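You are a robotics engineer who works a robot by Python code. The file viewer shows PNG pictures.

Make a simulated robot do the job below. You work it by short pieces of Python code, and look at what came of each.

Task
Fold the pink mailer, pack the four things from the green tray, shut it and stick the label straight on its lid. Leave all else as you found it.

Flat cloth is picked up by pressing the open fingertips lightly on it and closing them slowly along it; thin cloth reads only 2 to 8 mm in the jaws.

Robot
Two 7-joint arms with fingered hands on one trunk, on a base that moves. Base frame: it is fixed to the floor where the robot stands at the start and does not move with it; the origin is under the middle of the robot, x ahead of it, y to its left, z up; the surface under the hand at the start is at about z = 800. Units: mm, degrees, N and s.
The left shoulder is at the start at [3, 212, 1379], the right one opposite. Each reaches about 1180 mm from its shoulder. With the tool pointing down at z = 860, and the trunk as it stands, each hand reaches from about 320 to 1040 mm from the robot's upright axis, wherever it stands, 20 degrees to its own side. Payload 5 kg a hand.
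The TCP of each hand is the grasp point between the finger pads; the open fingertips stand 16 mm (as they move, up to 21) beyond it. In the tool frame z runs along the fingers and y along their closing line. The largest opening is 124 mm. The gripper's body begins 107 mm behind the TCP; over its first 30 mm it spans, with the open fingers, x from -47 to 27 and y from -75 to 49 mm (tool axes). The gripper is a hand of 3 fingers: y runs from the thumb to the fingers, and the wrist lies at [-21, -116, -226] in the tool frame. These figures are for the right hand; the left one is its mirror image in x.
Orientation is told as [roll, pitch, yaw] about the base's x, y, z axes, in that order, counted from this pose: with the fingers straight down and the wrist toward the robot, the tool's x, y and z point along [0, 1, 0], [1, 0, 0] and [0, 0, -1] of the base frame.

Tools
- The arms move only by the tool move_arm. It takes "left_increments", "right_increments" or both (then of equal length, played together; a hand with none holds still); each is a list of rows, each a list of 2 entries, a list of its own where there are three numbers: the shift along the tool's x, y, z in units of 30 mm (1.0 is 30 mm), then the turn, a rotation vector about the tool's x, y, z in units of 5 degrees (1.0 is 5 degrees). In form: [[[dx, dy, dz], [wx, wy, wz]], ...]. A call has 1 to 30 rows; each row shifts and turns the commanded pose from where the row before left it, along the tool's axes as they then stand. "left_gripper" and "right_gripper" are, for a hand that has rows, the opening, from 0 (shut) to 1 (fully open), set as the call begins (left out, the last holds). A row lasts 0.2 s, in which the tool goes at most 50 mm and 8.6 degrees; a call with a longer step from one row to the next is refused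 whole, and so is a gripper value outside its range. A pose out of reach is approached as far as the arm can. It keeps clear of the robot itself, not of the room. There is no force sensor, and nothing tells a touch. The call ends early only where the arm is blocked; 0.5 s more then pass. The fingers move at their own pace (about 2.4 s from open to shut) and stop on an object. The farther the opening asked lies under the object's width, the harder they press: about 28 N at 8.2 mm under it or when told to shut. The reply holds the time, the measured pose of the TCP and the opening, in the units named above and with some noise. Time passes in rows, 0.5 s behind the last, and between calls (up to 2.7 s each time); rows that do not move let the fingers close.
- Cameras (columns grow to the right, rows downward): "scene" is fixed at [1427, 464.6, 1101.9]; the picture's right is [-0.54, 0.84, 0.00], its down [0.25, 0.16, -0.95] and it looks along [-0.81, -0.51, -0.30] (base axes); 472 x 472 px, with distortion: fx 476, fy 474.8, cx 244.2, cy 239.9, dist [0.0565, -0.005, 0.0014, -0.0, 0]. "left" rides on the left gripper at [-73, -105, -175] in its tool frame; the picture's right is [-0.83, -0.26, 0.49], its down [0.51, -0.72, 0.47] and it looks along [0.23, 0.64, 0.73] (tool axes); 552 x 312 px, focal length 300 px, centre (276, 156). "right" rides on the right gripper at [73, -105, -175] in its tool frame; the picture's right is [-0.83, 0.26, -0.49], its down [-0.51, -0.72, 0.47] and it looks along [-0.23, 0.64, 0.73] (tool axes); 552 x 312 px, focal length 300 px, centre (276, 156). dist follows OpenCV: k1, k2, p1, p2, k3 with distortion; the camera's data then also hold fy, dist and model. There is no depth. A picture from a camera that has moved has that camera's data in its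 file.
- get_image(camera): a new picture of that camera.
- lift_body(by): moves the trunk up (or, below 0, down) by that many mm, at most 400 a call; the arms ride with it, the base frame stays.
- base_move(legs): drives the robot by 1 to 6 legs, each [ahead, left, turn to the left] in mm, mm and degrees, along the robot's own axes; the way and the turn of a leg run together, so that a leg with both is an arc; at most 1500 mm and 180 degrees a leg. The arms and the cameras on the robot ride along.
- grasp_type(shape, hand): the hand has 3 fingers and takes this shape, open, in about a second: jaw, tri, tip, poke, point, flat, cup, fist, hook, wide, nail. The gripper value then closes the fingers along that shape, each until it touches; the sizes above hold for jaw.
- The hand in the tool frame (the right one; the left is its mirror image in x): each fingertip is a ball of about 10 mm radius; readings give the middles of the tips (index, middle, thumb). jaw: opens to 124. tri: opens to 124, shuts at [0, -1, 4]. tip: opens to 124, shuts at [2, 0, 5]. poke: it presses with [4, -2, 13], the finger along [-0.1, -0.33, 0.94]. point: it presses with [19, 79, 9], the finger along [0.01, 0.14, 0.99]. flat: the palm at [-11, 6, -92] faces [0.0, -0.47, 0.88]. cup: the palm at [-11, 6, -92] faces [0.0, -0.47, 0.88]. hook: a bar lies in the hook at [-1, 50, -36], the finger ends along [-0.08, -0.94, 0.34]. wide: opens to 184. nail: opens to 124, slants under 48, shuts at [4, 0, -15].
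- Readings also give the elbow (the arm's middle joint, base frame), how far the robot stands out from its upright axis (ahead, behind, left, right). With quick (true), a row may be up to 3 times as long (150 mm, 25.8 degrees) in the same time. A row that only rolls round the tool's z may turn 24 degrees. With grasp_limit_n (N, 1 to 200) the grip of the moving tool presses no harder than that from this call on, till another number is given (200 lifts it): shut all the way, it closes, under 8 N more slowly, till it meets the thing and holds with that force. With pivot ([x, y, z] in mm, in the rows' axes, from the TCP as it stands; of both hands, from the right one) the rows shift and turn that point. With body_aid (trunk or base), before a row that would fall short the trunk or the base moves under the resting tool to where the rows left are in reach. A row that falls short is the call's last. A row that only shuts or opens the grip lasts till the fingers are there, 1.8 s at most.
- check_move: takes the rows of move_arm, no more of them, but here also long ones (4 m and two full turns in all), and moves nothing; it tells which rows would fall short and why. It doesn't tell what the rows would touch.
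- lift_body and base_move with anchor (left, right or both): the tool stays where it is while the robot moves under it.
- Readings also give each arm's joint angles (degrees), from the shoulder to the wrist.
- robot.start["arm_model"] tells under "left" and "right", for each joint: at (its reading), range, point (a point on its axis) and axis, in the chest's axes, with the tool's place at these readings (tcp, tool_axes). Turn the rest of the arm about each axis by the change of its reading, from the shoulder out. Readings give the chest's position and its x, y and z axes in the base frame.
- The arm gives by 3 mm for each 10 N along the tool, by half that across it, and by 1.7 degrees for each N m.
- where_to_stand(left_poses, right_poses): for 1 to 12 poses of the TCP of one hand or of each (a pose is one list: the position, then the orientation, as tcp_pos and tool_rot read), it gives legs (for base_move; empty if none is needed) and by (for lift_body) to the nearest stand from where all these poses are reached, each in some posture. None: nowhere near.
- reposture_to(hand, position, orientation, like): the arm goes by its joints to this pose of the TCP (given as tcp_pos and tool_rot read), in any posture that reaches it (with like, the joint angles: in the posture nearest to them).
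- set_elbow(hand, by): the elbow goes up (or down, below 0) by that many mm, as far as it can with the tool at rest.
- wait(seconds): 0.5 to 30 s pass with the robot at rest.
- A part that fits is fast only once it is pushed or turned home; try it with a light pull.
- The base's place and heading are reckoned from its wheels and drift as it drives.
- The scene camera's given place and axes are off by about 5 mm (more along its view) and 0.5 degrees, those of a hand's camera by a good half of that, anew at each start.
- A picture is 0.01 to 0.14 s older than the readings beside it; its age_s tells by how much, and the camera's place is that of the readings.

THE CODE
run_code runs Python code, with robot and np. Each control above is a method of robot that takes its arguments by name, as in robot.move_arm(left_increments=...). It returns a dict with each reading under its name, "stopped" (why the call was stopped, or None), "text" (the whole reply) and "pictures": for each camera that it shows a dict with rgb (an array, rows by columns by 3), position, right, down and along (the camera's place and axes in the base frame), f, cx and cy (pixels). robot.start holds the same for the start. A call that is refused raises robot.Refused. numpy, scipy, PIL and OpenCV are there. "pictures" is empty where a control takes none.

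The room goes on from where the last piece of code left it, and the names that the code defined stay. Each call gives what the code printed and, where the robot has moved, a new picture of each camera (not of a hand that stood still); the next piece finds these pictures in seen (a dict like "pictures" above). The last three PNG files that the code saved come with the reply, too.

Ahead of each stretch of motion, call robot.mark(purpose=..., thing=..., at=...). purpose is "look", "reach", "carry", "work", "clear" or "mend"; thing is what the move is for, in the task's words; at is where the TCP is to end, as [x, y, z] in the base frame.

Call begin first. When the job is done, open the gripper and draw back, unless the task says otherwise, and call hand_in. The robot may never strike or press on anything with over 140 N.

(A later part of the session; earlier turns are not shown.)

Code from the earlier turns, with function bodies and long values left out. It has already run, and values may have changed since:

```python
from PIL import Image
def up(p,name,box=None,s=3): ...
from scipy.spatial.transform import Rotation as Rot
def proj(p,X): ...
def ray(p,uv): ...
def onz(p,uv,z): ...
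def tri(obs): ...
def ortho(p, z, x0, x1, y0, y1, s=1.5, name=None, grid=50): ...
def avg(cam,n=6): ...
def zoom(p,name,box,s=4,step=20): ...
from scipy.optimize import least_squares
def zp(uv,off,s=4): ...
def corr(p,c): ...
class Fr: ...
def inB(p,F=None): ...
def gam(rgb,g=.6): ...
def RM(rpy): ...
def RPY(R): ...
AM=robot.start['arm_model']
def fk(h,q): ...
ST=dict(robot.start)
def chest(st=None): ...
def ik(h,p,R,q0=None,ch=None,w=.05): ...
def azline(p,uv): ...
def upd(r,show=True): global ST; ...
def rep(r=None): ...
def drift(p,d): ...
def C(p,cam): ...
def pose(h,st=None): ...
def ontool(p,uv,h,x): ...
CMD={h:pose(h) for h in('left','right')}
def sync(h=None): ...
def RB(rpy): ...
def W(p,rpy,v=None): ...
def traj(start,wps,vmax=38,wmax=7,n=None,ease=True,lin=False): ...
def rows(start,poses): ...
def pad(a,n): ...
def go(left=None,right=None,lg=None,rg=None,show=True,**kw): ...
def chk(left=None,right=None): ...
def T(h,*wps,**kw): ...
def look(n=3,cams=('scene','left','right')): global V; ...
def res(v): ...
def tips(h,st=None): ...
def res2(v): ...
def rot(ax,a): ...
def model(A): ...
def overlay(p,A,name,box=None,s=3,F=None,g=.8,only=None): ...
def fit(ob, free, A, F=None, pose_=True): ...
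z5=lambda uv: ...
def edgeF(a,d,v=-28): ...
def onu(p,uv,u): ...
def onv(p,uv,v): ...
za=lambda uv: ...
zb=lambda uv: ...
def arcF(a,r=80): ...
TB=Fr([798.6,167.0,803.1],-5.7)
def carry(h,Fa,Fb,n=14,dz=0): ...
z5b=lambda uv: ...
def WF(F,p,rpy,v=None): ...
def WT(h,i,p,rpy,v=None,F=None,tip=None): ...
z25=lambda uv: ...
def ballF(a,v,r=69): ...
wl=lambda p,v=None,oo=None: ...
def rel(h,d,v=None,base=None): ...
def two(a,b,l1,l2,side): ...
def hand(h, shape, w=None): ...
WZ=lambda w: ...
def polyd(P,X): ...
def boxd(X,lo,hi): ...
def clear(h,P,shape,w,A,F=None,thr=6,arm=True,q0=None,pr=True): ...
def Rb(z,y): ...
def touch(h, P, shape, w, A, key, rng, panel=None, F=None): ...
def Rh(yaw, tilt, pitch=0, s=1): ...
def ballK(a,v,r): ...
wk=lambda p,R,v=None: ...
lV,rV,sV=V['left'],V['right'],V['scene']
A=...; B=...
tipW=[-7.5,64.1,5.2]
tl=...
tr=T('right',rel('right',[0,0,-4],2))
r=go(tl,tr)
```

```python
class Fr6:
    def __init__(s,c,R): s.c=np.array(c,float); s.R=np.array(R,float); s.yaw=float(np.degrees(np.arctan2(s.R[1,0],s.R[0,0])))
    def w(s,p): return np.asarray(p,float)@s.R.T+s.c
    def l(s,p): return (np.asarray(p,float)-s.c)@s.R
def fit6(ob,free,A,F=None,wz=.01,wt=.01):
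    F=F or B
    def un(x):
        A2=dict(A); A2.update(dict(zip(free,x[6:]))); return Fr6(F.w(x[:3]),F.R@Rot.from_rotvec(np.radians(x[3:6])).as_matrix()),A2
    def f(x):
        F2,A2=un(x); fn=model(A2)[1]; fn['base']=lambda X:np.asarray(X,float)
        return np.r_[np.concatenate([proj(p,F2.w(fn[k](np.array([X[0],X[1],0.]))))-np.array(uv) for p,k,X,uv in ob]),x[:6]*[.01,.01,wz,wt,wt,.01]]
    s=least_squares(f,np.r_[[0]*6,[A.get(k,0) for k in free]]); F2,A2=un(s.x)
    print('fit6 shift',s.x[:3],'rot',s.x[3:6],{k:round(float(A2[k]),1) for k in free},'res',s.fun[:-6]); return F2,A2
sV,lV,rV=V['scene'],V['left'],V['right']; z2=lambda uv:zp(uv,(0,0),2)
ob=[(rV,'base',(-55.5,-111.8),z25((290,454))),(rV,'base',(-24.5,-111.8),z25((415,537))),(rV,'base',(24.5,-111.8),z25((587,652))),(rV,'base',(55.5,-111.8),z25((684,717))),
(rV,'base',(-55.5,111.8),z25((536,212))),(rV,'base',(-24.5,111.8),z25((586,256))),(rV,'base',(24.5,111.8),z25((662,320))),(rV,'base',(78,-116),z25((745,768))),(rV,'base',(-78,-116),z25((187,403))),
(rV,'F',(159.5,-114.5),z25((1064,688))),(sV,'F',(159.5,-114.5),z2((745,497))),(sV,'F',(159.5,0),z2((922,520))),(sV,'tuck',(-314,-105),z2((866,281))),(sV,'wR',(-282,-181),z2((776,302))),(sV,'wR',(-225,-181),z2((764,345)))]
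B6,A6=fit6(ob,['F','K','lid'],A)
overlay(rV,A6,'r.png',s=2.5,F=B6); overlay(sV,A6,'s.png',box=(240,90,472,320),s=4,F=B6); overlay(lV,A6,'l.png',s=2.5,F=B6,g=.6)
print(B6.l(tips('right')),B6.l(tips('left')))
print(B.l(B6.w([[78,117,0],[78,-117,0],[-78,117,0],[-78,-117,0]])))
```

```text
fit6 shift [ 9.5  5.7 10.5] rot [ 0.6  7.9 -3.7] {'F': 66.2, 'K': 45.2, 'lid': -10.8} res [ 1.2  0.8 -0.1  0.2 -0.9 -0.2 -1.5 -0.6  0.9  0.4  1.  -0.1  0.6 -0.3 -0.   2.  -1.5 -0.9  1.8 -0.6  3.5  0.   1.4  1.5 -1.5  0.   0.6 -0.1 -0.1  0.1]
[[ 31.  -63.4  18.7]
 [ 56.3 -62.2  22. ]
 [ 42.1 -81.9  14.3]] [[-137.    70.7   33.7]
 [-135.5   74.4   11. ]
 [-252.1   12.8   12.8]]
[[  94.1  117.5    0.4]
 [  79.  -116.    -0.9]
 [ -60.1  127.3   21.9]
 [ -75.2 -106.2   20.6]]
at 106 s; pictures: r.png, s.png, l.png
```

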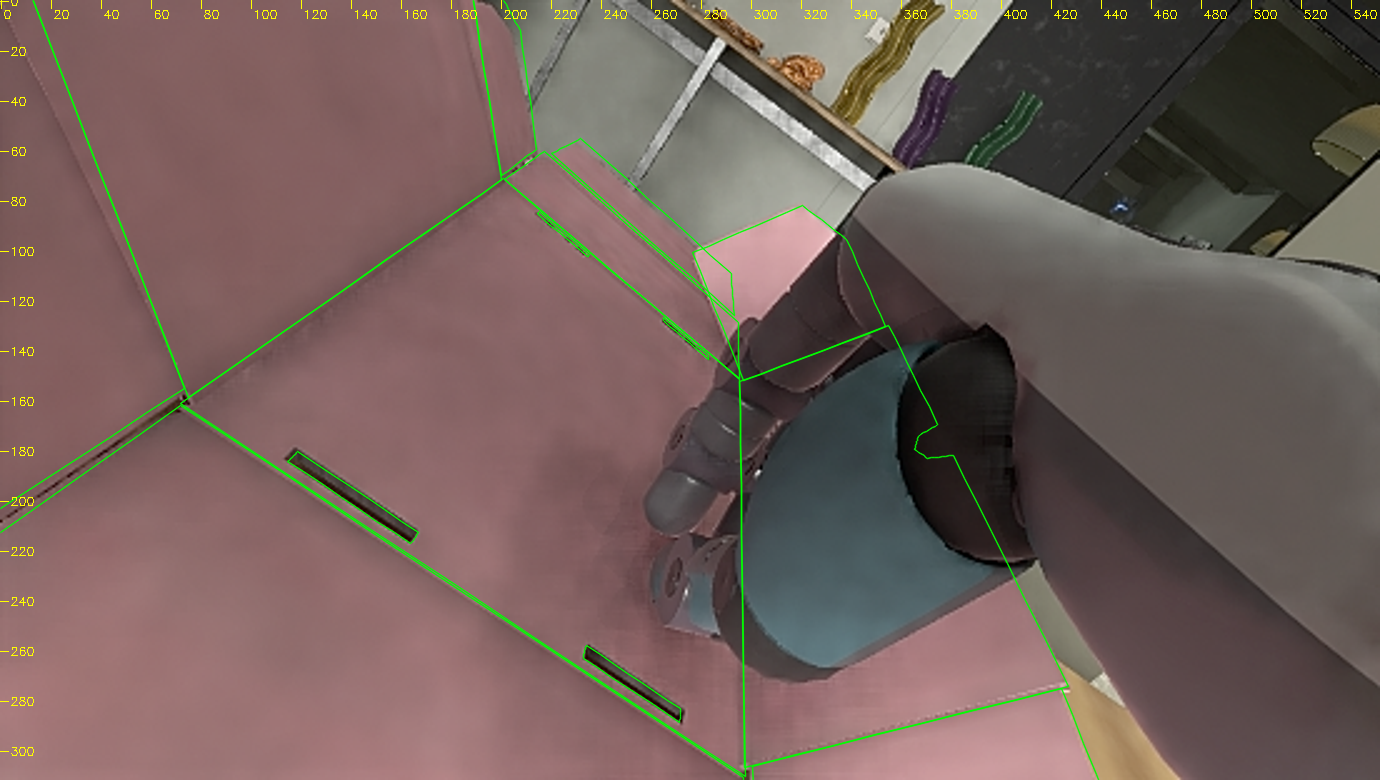

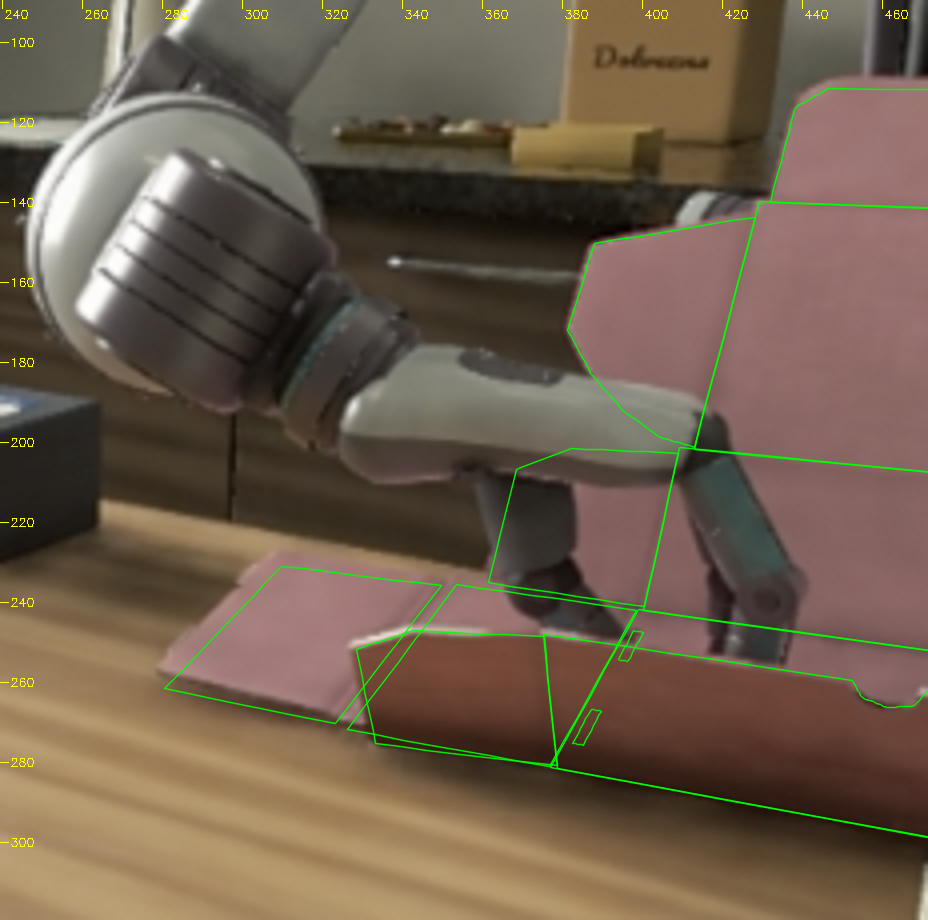

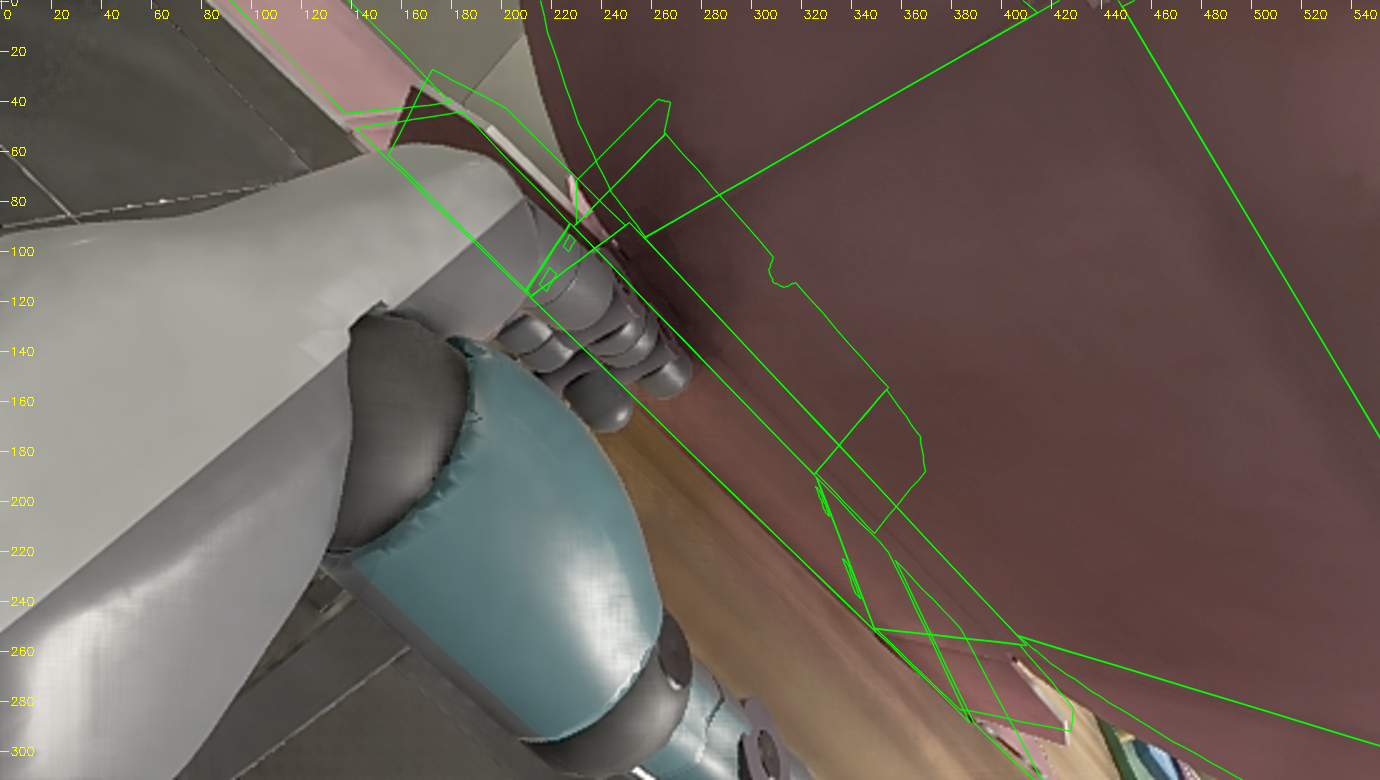

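```python
Bold=B
fe=B6.w([78,0,0]); yw=np.degrees(np.arctan2(-B6.R[0,1],B6.R[1,1]))
Bn=Fr([0,0,0],yw); B=Fr(np.r_[(fe-78*Bn.R[:,0])[:2],803.1],yw); print(B.c,B.yaw,TB.l(B.c)); A.update(F=66,K=45,lid=-5)
rep(); print(B.l(tips('left')),B.l(tips('right')))
print(B.l(CMD['left'][0]+CMD['left'][1]@tipW))
for a,v,R in((75,68,Rh(27,13,4)),(95,64,Rh(26,16,8)),(118,64,Rh(24,20,22)),(134,64,Rh(24,22,34))):
    P=wk(ballK(a,v,67),R); print(a,np.round(ballK(a,v,67)),B.l(P[0]))
    clear('left',P,'wide',109,{**A,'K':a,'lid':0})
    clear('right',pose('right'),'jaw',5,{**A,'K':a,'lid':0},arm=False)
```

```text
[638.8 382.3 803.1] 4.144934607657711 [-180.4  198.3    0. ]
t 106.1 stopped None
left B [-189.7   46.    56.6] rpy [-79.9   0.6  28.1] w 109.3 elb [-804.3  281.3  222.4] err [-5.7  1.7  0.4]
right B [ 43.6 -74.9  23.6] rpy [ -0.1 -25.1  91.4] w 5.4 elb [-325.4 -468.5  190.2] err [-0.8 -0.2 11.6]
[[-130.3   70.4   63.1]
 [-132.    74.2   40.5]
 [-247.2   12.4   58. ]] [[ 34.  -63.6  24.4]
 [ 59.6 -62.3  24.2]
 [ 44.4 -82.   18.4]]
[-124.3   68.4   62.7]
75 [-106.   68.   60.] [-166.9   44.9   58.5]
K:i2 1,i3 1 | lid:i2 4,i3 6 | wL:i2 6    q [-35, 7, 5, 124, 80, -21, 8] e 0.3 elbTB [-1008, 282, 198]
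base:t3 2    
95 [-84.  64.  66.] [-144.5   42.3   69.2]
K:i2 2,i3 1,m2 6,m3 5 | lid:i2 4    q [-28, 42, -17, 127, 147, 16, -38] e 0.1 elbTB [-921, 536, 255]
base:t3 2    
118 [-57.  64.  63.] [-115.8   44.7   81.4]
K:i2 1,i3 1,m2 2,m3 2 | lid:i2 4,i3 6    q [6, 68, -52, 131, 163, 34, -22] e 0.5 elbTB [-734, 676, 367]
base:t3 2    
134 [-40.  64.  55.] [-93.6  44.9  85.2]
K:i2 2,i3 1,m2 1,m3 0 | lid:i2 3,i3 5    q [96, 61, -146, 131, 163, 39, 16] e 1.5 elbTB [-505, 675, 542]
base:t3 2 | lid:i1 -12,m1 0,palm -11 | wR:t1 -11,palm -25,flange -0
at 106 s; pictures: none, as the robot has not moved
```

```python
print(ST['left_joint angles'],AM['left']['range'],ST['right_joint angles'],ST['chest position'],ST['trunk travel left (down, up)'],ST['robot x, y, heading'])
print(B.l(ST['chest position']), B.l(ST['left_elbow']))
P1=[wk(ballK(75,68,67),Rh(27,13,4),14),wk(ballK(95,64,67),Rh(26,16,8),14),wk(ballK(118,64,67),Rh(24,20,22),14),wk(ballK(134,64,67),Rh(24,22,34),14)]
tl=T('left',*P1); print(len(tl)); chk(tl)
q=None
for P in tl:
    q,e,pts=ik('left',P[0],P[1],q); print(np.round(q),round(e,1),B.l(pts[3]).round(),B.l(pts[5]).round(),B.l(pts[1]).round())
```

```text
[-38.0, 14.7, -1.1, 121.0, 127.9, -12.6, -36.0] [[-66.0, 170.0], [-23.0, 147.0], [-147.0, 147.0], [2.0, 144.0], [-164.0, 164.0], [-115.0, 115.0], [-172.0, 172.0]] [34.9, 22.9, -40.4, 83.1, 92.9, -67.2, -74.5] [91.1, 269.7, 1380.9] [-563.0, 0.0] [112.1, 268.6, -0.4]
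[-554.4  -72.7  577.8] [-804.3  281.3  222.4]
9
every row is in reach
left fingertips at the last pose, as now bent (base frame): [[593.0, 443.0, 857.0], [577.0, 451.0, 842.0], [493.0, 389.0, 920.0]]
[-36.  20.  -4. 122. 128.  -7. -34.] 0.0 [-786.  318.  221.] [-384.  192.   84.] [-518.  137.  575.]
[-34.  30. -10. 124. 132.   4. -32.] 0.0 [-742.  390.  235.] [-368.  192.  105.] [-518.  137.  575.]
[-30.  38. -15. 126. 137.  11. -32.] 0.0 [-699.  437.  248.] [-352.  192.  122.] [-518.  137.  575.]
[-26.  45. -20. 127. 144.  18. -33.] 0.0 [-652.  476.  264.] [-335.  192.  142.] [-518.  137.  575.]
[-19.  53. -26. 130. 156.  26. -35.] 0.0 [-591.  517.  292.] [-312.  195.  171.] [-518.  137.  575.]
[ -7.  63. -38. 131. 163.  32. -30.] 0.1 [-514.  552.  335.] [-287.  197.  197.] [-518.  137.  575.]
[ 33.  72. -80. 132. 163.  37. -12.] 0.6 [-397.  572.  413.] [-261.  198.  219.] [-518.  137.  575.]
[  84.   67. -133.  131.  163.   39.    8.] 0.5 [-281.  548.  505.] [-233.  197.  238.] [-518.  137.  575.]
[  96.   61. -146.  131.  163.   39.   16.] 1.5 [-239.  526.  542.] [-219.  197.  246.] [-518.  137.  575.]
at 106 s; pictures: scene
```

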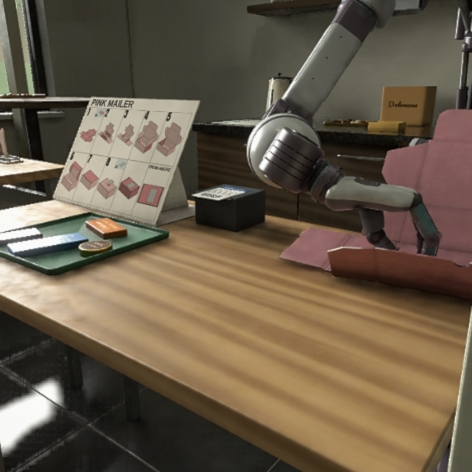

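```python
print(ST['left_fingertips']); tipM=np.array(ST['left_fingertips'][1])
wm=lambda p,R,v=None:WT('left',1,p,R,v,tip=tipM)
for name,Rs in (('a',[Rh(27,10,0),Rh(26,10,0),Rh(25,10,0),Rh(24,10,0)]),('b',[Rh(27,10,2),Rh(26,8,4),Rh(25,6,8),Rh(24,4,12)]),('c',[Rh(27,14,0),Rh(26,18,0),Rh(25,22,0),Rh(24,26,0)])):
    P1=[wk(ballK(75,68,68),Rs[0],14),wk(ballK(95,64,72),Rs[1],14),wm(ballK(118,66,60),Rs[2],14),wm(ballK(134,66,64),Rs[3],14)]
    tl=T('left',*P1); q=None; print(name)
    for P in tl:
        q,e,pts=ik('left',P[0],P[1],q); print(np.round(q),round(e,1),B.l(pts[3]).round(),B.l(pts[5]).round())
    for a,P in zip((75,95,118,134),P1): clear('left',P,'wide',109,{**A,'K':a,'lid':0},arm=False)
```

```text
[[-8.2, 63.8, 5.0], [14.8, 64.4, 4.9], [-1.1, -66.5, 2.4]]
a
[-36.  16.  -2. 120. 128. -12. -35.] 0.0 [-794.  288.  213.] [-385.  192.   73.]
[-34.  17.  -3. 120. 128. -11. -34.] 0.0 [-780.  299.  208.] [-371.  193.   73.]
[-33.  19.  -4. 120. 128.  -9. -33.] 0.0 [-766.  314.  205.] [-359.  194.   77.]
[-31.  22.  -5. 120. 128.  -7. -32.] 0.0 [-751.  330.  203.] [-346.  194.   83.]
[-30.  24.  -6. 120. 129.  -6. -31.] 0.0 [-734.  345.  201.] [-333.  195.   88.]
[-28.  26.  -8. 119. 129.  -5. -30.] 0.0 [-718.  357.  199.] [-320.  197.   91.]
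[-26.  27.  -8. 118. 130.  -4. -29.] 0.0 [-703.  365.  196.] [-306.  199.   89.]
[-25.  28.  -9. 118. 130.  -5. -29.] 0.0 [-695.  368.  194.] [-299.  201.   86.]
K:i2 2,i3 1 | lid:i2 5    
K:i2 3,i3 2,m2 2,m3 1 | lid:i2 4,i3 6    
K:m2 3,m3 1    
K:m2 2,m3 -0    
b
[-36.  17.  -3. 121. 128. -11. -35.] 0.0 [-791.  298.  216.] [-384.  192.   77.]
[-34.  21.  -5. 121. 129.  -7. -32.] 0.0 [-770.  328.  215.] [-369.  193.   83.]
[-33.  24.  -6. 121. 130.  -5. -30.] 0.0 [-753.  346.  213.] [-356.  194.   88.]
[-31.  27.  -8. 121. 131.  -2. -28.] 0.0 [-734.  366.  214.] [-343.  194.   95.]
[-29.  31. -11. 122. 133.   1. -27.] 0.0 [-710.  393.  218.] [-330.  196.  104.]
[-27.  34. -13. 122. 136.   4. -25.] 0.0 [-686.  414.  222.] [-316.  198.  111.]
[-24.  38. -15. 121. 139.   6. -23.] 0.0 [-660.  434.  227.] [-300.  201.  114.]
[-22.  39. -16. 121. 141.   7. -22.] 0.0 [-647.  443.  230.] [-292.  203.  116.]
K:i2 1,i3 1 | lid:i2 5    
K:i2 2,i3 1,m2 3,m3 3 | lid:i2 4,i3 6    
K:m2 2,m3 1    
K:m2 1,m3 0    
c
[-36.  18.  -3. 121. 127. -10. -35.] 0.0 [-790.  302.  217.] [-384.  191.   80.]
[-34.  24.  -6. 122. 128.  -3. -33.] 0.0 [-764.  346.  221.] [-370.  192.   90.]
[-32.  29. -10. 123. 129.   3. -33.] 0.0 [-736.  384.  227.] [-357.  191.  103.]
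[-30.  35. -13. 124. 132.   9. -33.] 0.0 [-704.  419.  235.] [-343.  190.  117.]
[-26.  39. -17. 125. 135.  14. -34.] 0.0 [-672.  445.  242.] [-329.  188.  128.]
[-23.  43. -20. 126. 139.  18. -36.] 0.0 [-641.  465.  248.] [-315.  186.  137.]
[-19.  47. -24. 126. 143.  21. -38.] 0.0 [-608.  483.  256.] [-300.  185.  145.]
[-17.  48. -26. 126. 145.  23. -39.] 0.0 [-593.  490.  259.] [-292.  185.  148.]
K:i2 1,i3 1 | lid:i2 4,i3 6    
K:i2 2,i3 1,m2 4,m3 3 | lid:i2 3,i3 5    
K:m2 4,m3 1    
K:m2 6,m3 0
at 106 s; pictures: none, as the robot has not moved
```

```python
Rs=[Rh(27,10,0),Rh(26,10,0),Rh(25,10,0),Rh(24,10,0)]
P1=[wk(np.array(ballK(75,66,68))+[3,0,0],Rs[0],12),wk(np.array(ballK(97,62,70))+[4,0,-1],Rs[1],12)]
robot.mark(purpose='work',thing='back wall of the pink mailer',at=P1[-1][0].tolist())
tl=T('left',*P1); tr=T('right',rel('right',(0,0,-1.5)),n=len(tl))
go(tl,tr)
look(4)
overlay(V['right'],{**A,'K':95,'lid':0},'r.png',s=2.5); overlay(V['scene'],{**A,'K':95,'lid':0},'s.png',box=(240,60,472,320),s=4); overlay(V['left'],{**A,'K':95,'lid':0},'l.png',s=2.5,g=.6)
print(B.l(tips('left')),B.l(tips('right')),ST['left_joint angles'])
```

```text
t 107.9 stopped None
left B [-139.8   42.7   63.9] rpy [-80.3   0.5  26.3] w 108.3 elb [-747.6  325.6  200.2] err [-2.5  3.   1.8]
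right B [ 46.5 -72.5  21.3] rpy [ -0.5 -25.2  91.4] w 4.0 elb [-327.5 -465.2  191.4] err [ 2.   2.2 10.8]
[[ -78.9   65.5   71.5]
 [ -81.1   69.    47.9]
 [-198.3   11.    65.2]] [[ 36.9 -61.1  22. ]
 [ 62.5 -60.   22. ]
 [ 46.9 -82.5  12.6]] [-31.3, 21.2, -4.9, 119.5, 127.3, -7.7, -30.4]
at 108 s; pictures: scene, right, left, r.png, s.png, l.png
```

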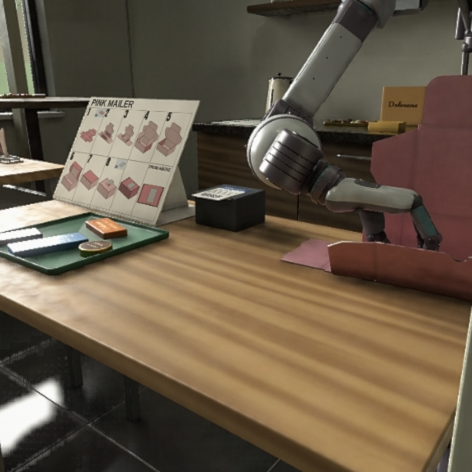

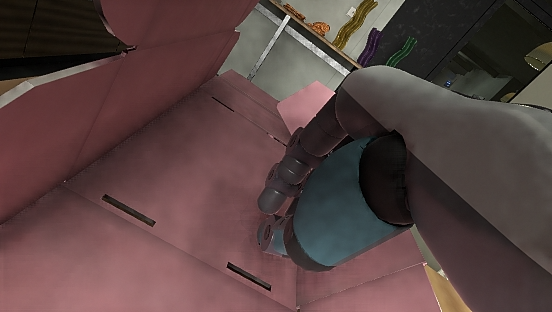

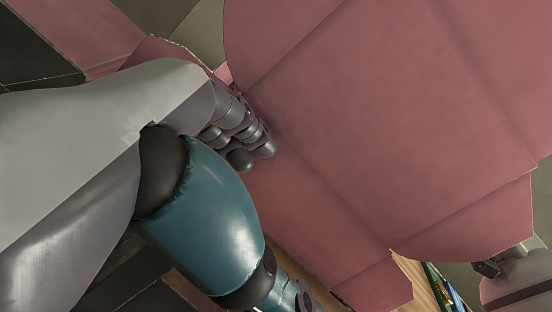

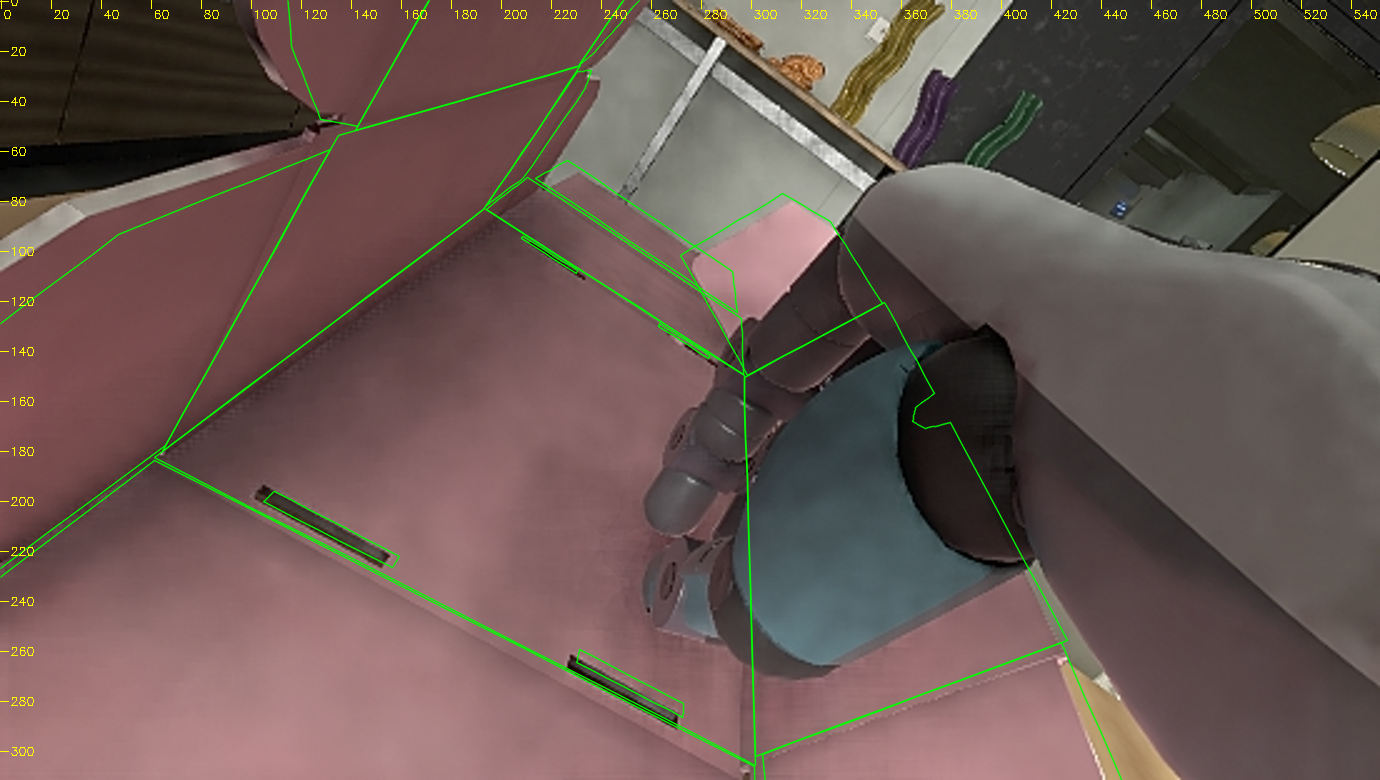

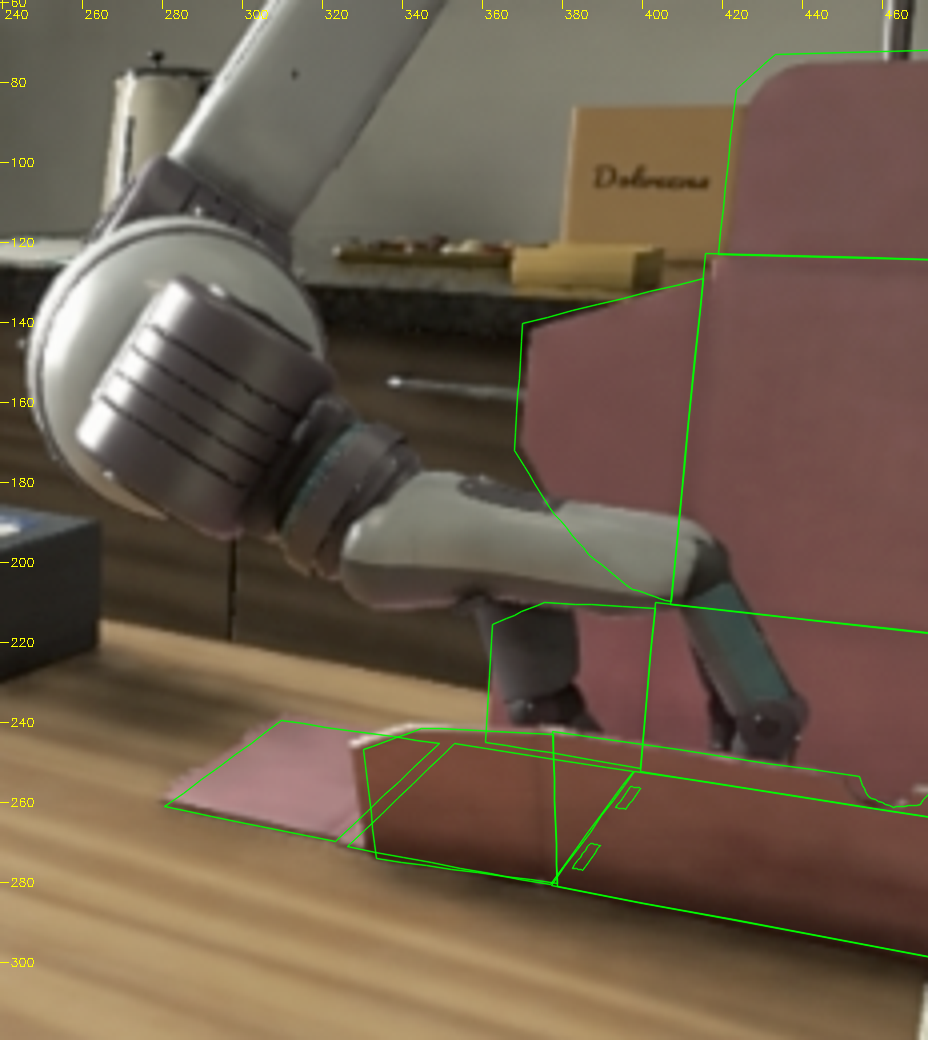

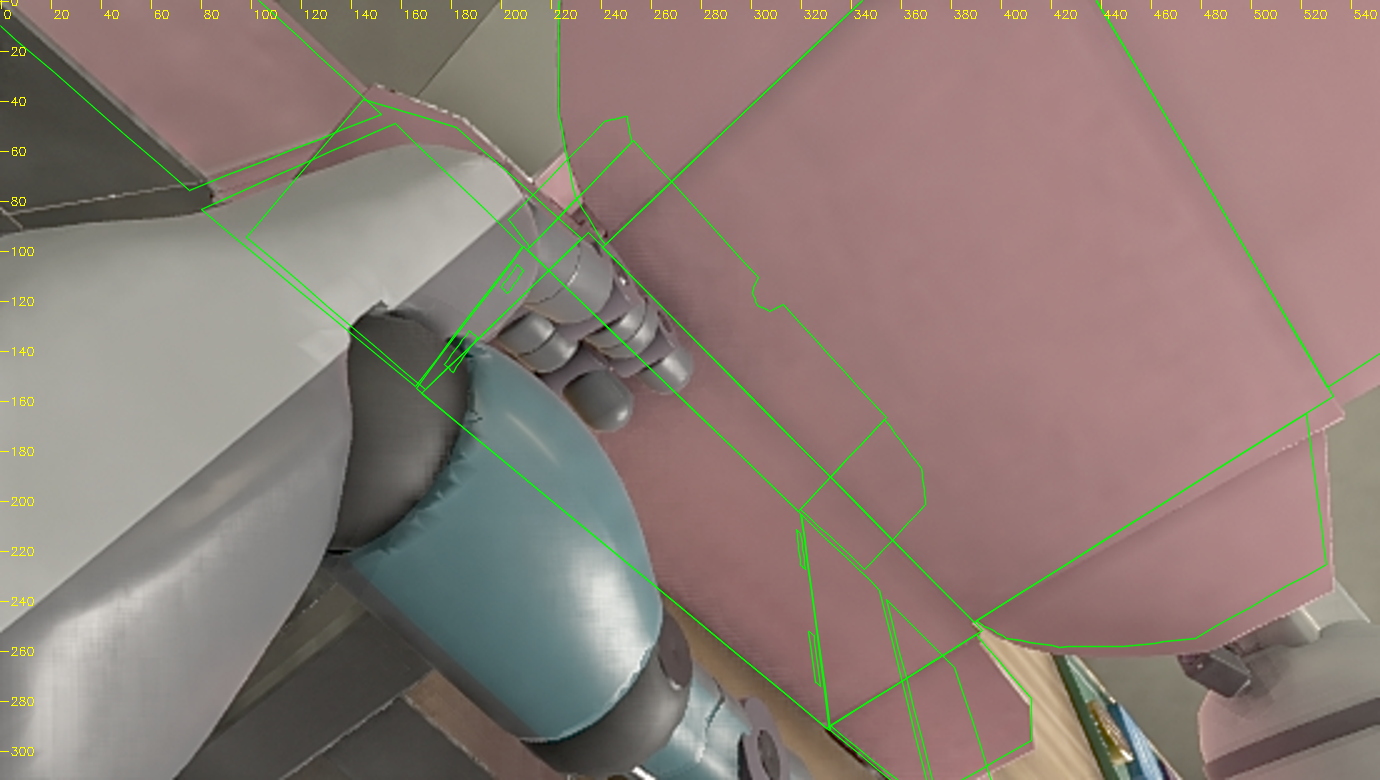

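```python
sV,lV,rV=V['scene'],V['left'],V['right']; z4=lambda uv:zp(uv,(240,60),4)
ob=[(rV,'base',(-55.5,-111.8),z25((259,491))),(rV,'base',(-24.5,-111.8),z25((386,562))),(rV,'base',(24.5,-111.8),z25((570,662))),(rV,'base',(55.5,-111.8),z25((678,722))),
(rV,'base',(-55.5,111.8),z25((528,242))),(rV,'base',(-24.5,111.8),z25((586,278))),(rV,'base',(78,-116),z25((745,768))),(rV,'base',(-78,-116),z25((160,455))),
(rV,'F',(159.5,-114.5),z25((1062,660))),(sV,'F',(159.5,-114.5),z4((548,730))),(sV,'tuck',(-314,-105),z4((712,258))),(sV,'wR',(-282,-181),z4((527,327))),(rV,'K',(-161,-114.5),z25((312,135))),(lV,'K',(-161,-112),z25((978,628))),(lV,'lid',(-314,-108),z25((1343,415)))]
B6,A6=fit6(ob,['F','K','lid'],{**A,'K':93})
B,A=fit(ob,['F','K','lid'],{**A,'K':93})
print(B.l(tips('left')),B.l(tips('right')))
P1=[wm(ballK(118,66,58),Rs[2],12),wm(ballK(136,66,62),Rs[3],12)]
for a,P in zip((118,136),P1):
    print(B.l(P[0]))
    for l in (0,-10,-20,-30,-40):
        print(a,l,end=' '); clear('left',P,'wide',109,{**A,'K':a,'lid':l},arm=False,thr=3); print('      R',end=' '); clear('right',pose('right'),'jaw',5,{**A,'K':a,'lid':l},arm=False,thr=3)
```

```text
fit6 shift [ 1.7  0.1 -1. ] rot [ 0.7 -0.1 -1.6] {'F': 65.4, 'K': 93.4, 'lid': 0.1} res [ 1.9  2.2  0.8  0.5 -0.7 -0.5 -1.8 -1.8  1.5 -0.2 -0.2 -0.6  0.3  1.2 -2.2 -0.1  0.4 -0.9 -1.3  1.3  0.5 -0.2 -0.1  0.2  1.3 -0.6 -1.   3.1  0.5 -1. ]
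fit [640.  380.4 803.1] 2.79 {'F': 65.5, 'K': 94.1, 'lid': -0.4} res [ 0.6  1.3  0.5  0.1  0.2 -0.4 -0.4 -1.5  0.3 -0.1 -1.3 -0.3  2.2  1.8 -4.4 -1.4  3.9 -2.3 -1.8 -0.2  0.7 -1.5 -0.2 -1.5  3.8 -3.9  1.6  2.   1.8 -3.8]
[[ -81.5   65.6   71.5]
 [ -83.8   69.    47.9]
 [-199.6    8.2   65.2]] [[ 37.3 -58.3  22. ]
 [ 62.8 -56.5  22. ]
 [ 47.8 -79.4  12.6]]
[-120.2   40.8   70.7]
118 0 K:m2 3,m3 1    
      R base:t3 0    
118 -10 K:m2 3,m3 1    
      R base:t3 0    
118 -20 K:m2 3,m3 1    
      R base:t3 0    
118 -30 K:m2 3,m3 1    
      R base:t3 0    
118 -40 K:m2 3,m3 1    
      R base:t3 0    
[-101.1   41.9   65.5]
136 0 K:m2 2,m3 -0    
      R base:t3 0 | lid:i1 -13,m1 -3,palm -12 | wR:t1 -12,palm -25,flange -6    
136 -10 K:m2 2,m3 -0    
      R base:t3 0 | lid:i1 -11,palm -16 | wR:t1 2,palm -16,flange 0    
136 -20 K:m2 2,m3 -0    
      R base:t3 0 | lid:palm -0 | wR:palm 1    
136 -30 K:m2 2,m3 -0    
      R base:t3 0    
136 -40 K:m2 2,m3 -0    
      R base:t3 0
at 108 s; pictures: none, as the robot has not moved
```

```python
P1=[wm(np.array(ballK(118,66,56))+[2,0,0],Rs[2],12),wm(np.array(ballK(136,66,61))+[2,0,-1.5],Rs[3],10)]
robot.mark(purpose='work',thing='back wall of the pink mailer',at=P1[-1][0].tolist())
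go(T('left',*P1))
look(4)
A1={**A,'K':135,'lid':-20}
overlay(V['right'],A1,'r.png',s=2.5); overlay(V['scene'],A1,'s.png',box=(240,60,472,320),s=4); overlay(V['left'],A1,'l.png',s=2.5,g=.6)
print(B.l(tips('left')),B.l(tips('right')),ST['left_joint angles'])
```

```text
t 109.5 stopped None
left B [-102.9   45.3   65.9] rpy [-79.9   0.1  24.2] w 107.4 elb [-697.6  364.1  198.9] err [-3.1  3.4  2.6]
right B [ 46.9 -72.   20.4] rpy [ -0.3 -25.   92.7] w 4.5 elb [-316.3 -472.9  193.6] err [ 1.8 -0.3  9.9]
[[ -40.9   66.4   73.5]
 [ -45.3   68.6   50.3]
 [-162.5   15.7   66.7]] [[ 37.  -60.9  21.1]
 [ 62.6 -59.1  21. ]
 [ 47.3 -80.1  13.1]] [-25.0, 28.6, -8.9, 116.7, 132.8, -5.6, -30.4]
at 109 s; pictures: scene, left, r.png, s.png, l.png
```

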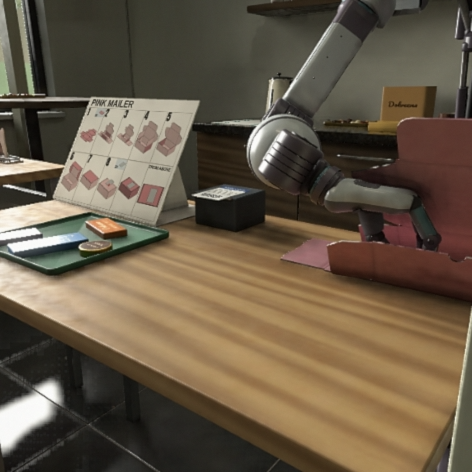

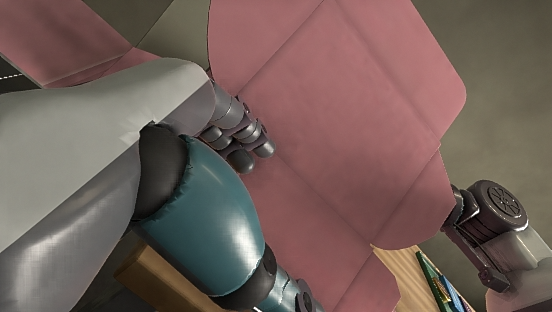

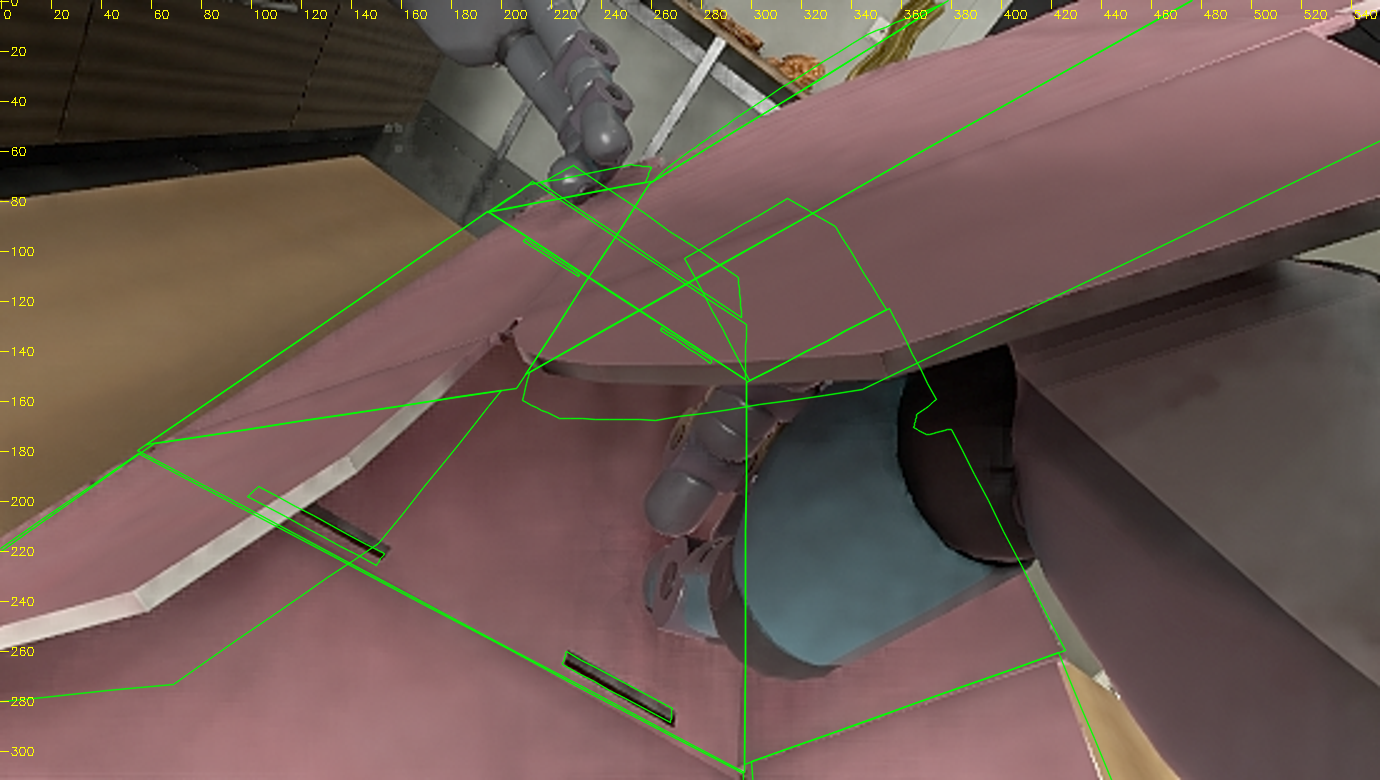

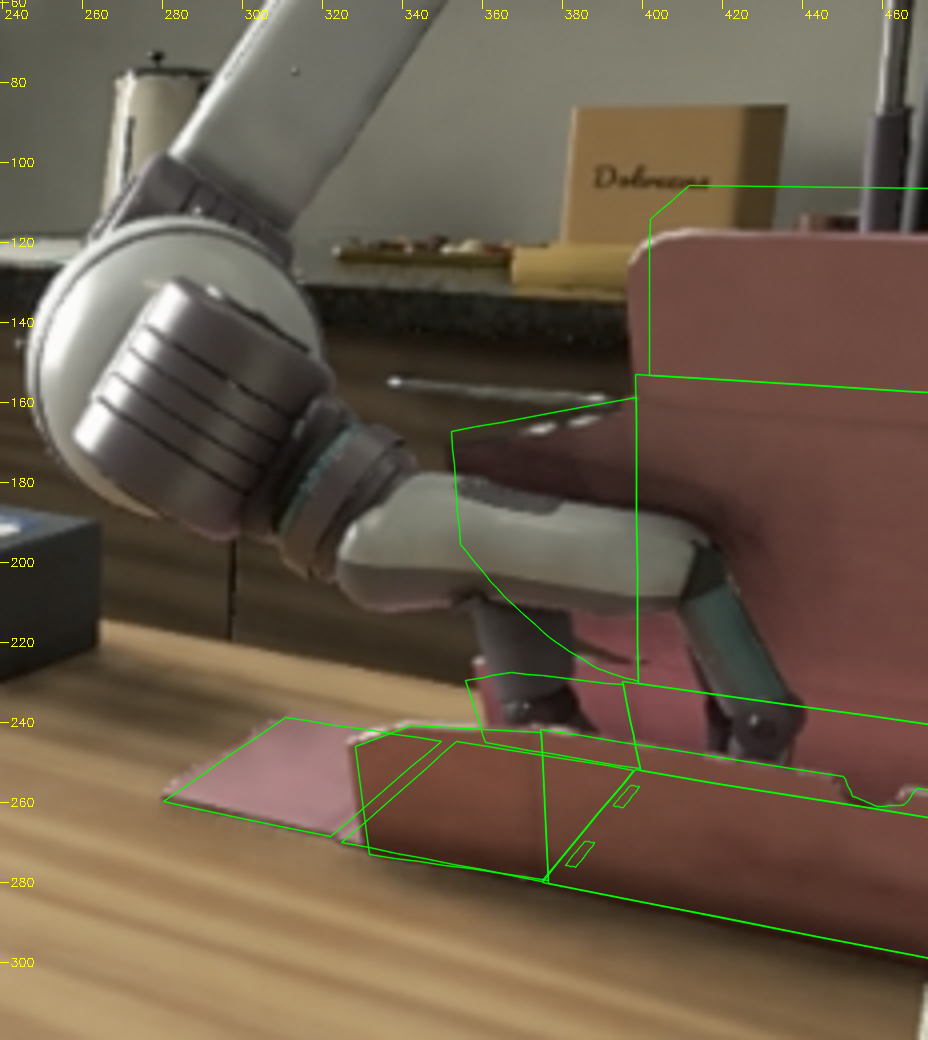

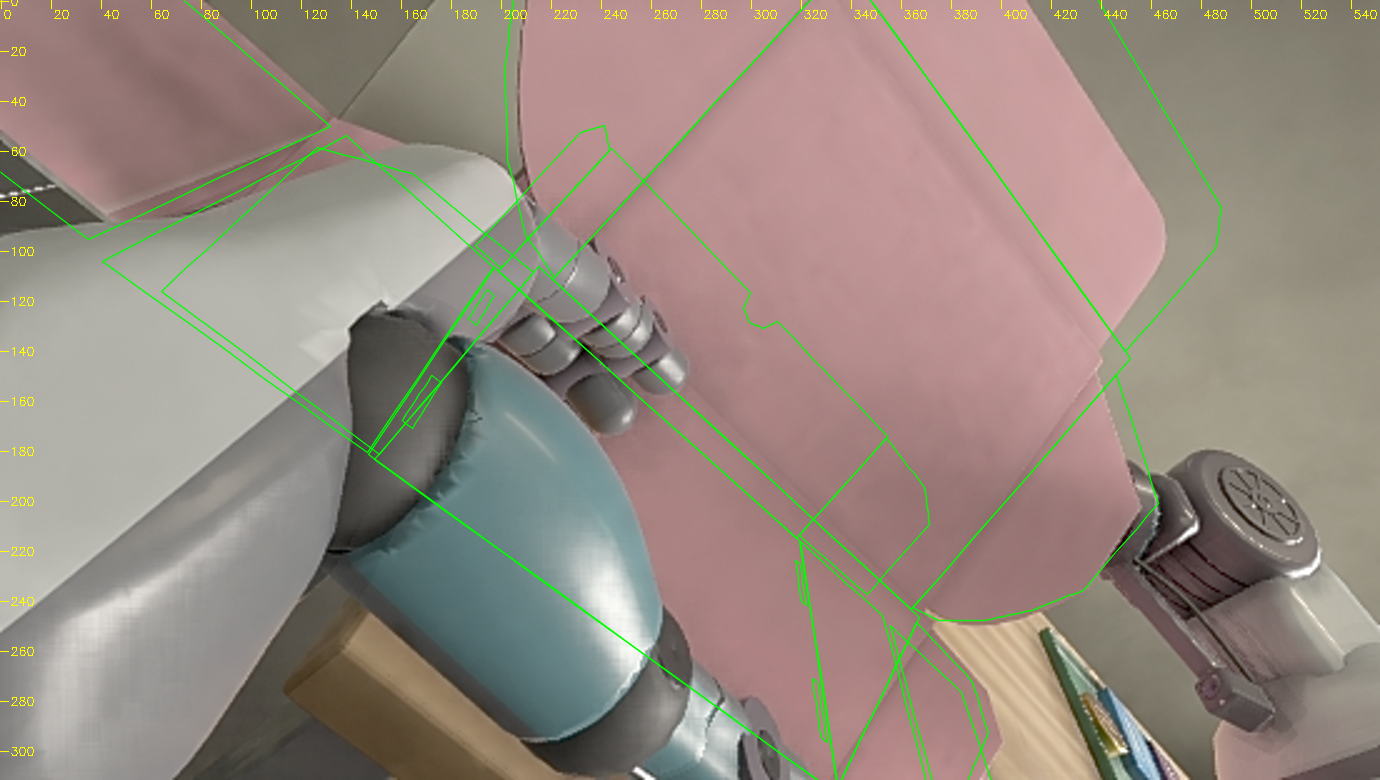

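```python
sV,lV,rV=V['scene'],V['left'],V['right']
ob=[(rV,'base',(-24.5,-111.8),z25((387,555))),(rV,'base',(24.5,-111.8),z25((565,660))),(rV,'base',(55.5,-111.8),z25((673,720))),(rV,'base',(78,-116),z25((742,770))),
(rV,'F',(159.5,-114.5),z25((1060,660))),(sV,'F',(159.5,-114.5),z4((546,728))),(sV,'F',(148,0),z4((885,802))),(rV,'K',(-161,-114.5),z25((500,338))),(lV,'K',(-161,-112),z25((925,610))),(lV,'lid',(-314,-108),z25((1098,372))),(rV,'lid',(-314,-108),z25((1345,14))),(lV,'oL',(-77.5,201),z25((108,215))),(lV,'oL',(77.5,201),z25((335,120)))]
B2,A2=fit(ob,['F','K','lid'],{**A,'K':130,'lid':-10})
print(B.l(B2.c),B2.yaw-B.yaw,B2.l(tips('left')))
B6,A6=fit6(ob,['F','K','lid'],{**A,'K':130,'lid':-10})
overlay(V['right'],A2,'r.png',s=2.5,F=B2); overlay(V['left'],A2,'l.png',s=2.5,g=.6,F=B2)
```

```text
fit [643.1 384.5 803.1] 0.59 {'F': 64.4, 'K': 129.5, 'lid': -5.5} res [-0.3 -4.5 -0.4 -5.4 -1.7 -5.2 -0.4 -2.7  1.7 -2.5 -1.5  0.8 -2.4  2.6  2.2  0.4 -0.5  1.6  1.5 -8.6  6.3 -0.  -0.6  5.7  7.9  3.7]
[3.3 4.  0. ] -2.1941002968070964 [[ -46.6   60.7   73.5]
 [ -51.1   62.7   50.3]
 [-166.2    5.3   66.7]]
fit6 shift [ 5.5  6.2 -2.3] rot [ 1.2 -0.5 -1.8] {'F': 65.9, 'K': 126.0, 'lid': -1.7} res [ 2.5  1.3  1.  -1.6 -1.  -2.5 -0.2 -0.8 -2.6 -0.9 -0.7  3.  -1.1  3.3 -1.9  1.  -1.9  3.2  1.6 -6.3  1.8  0.3 -1.3  2.5  7.3  0.1]
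at 109 s; pictures: r.png, l.png
```

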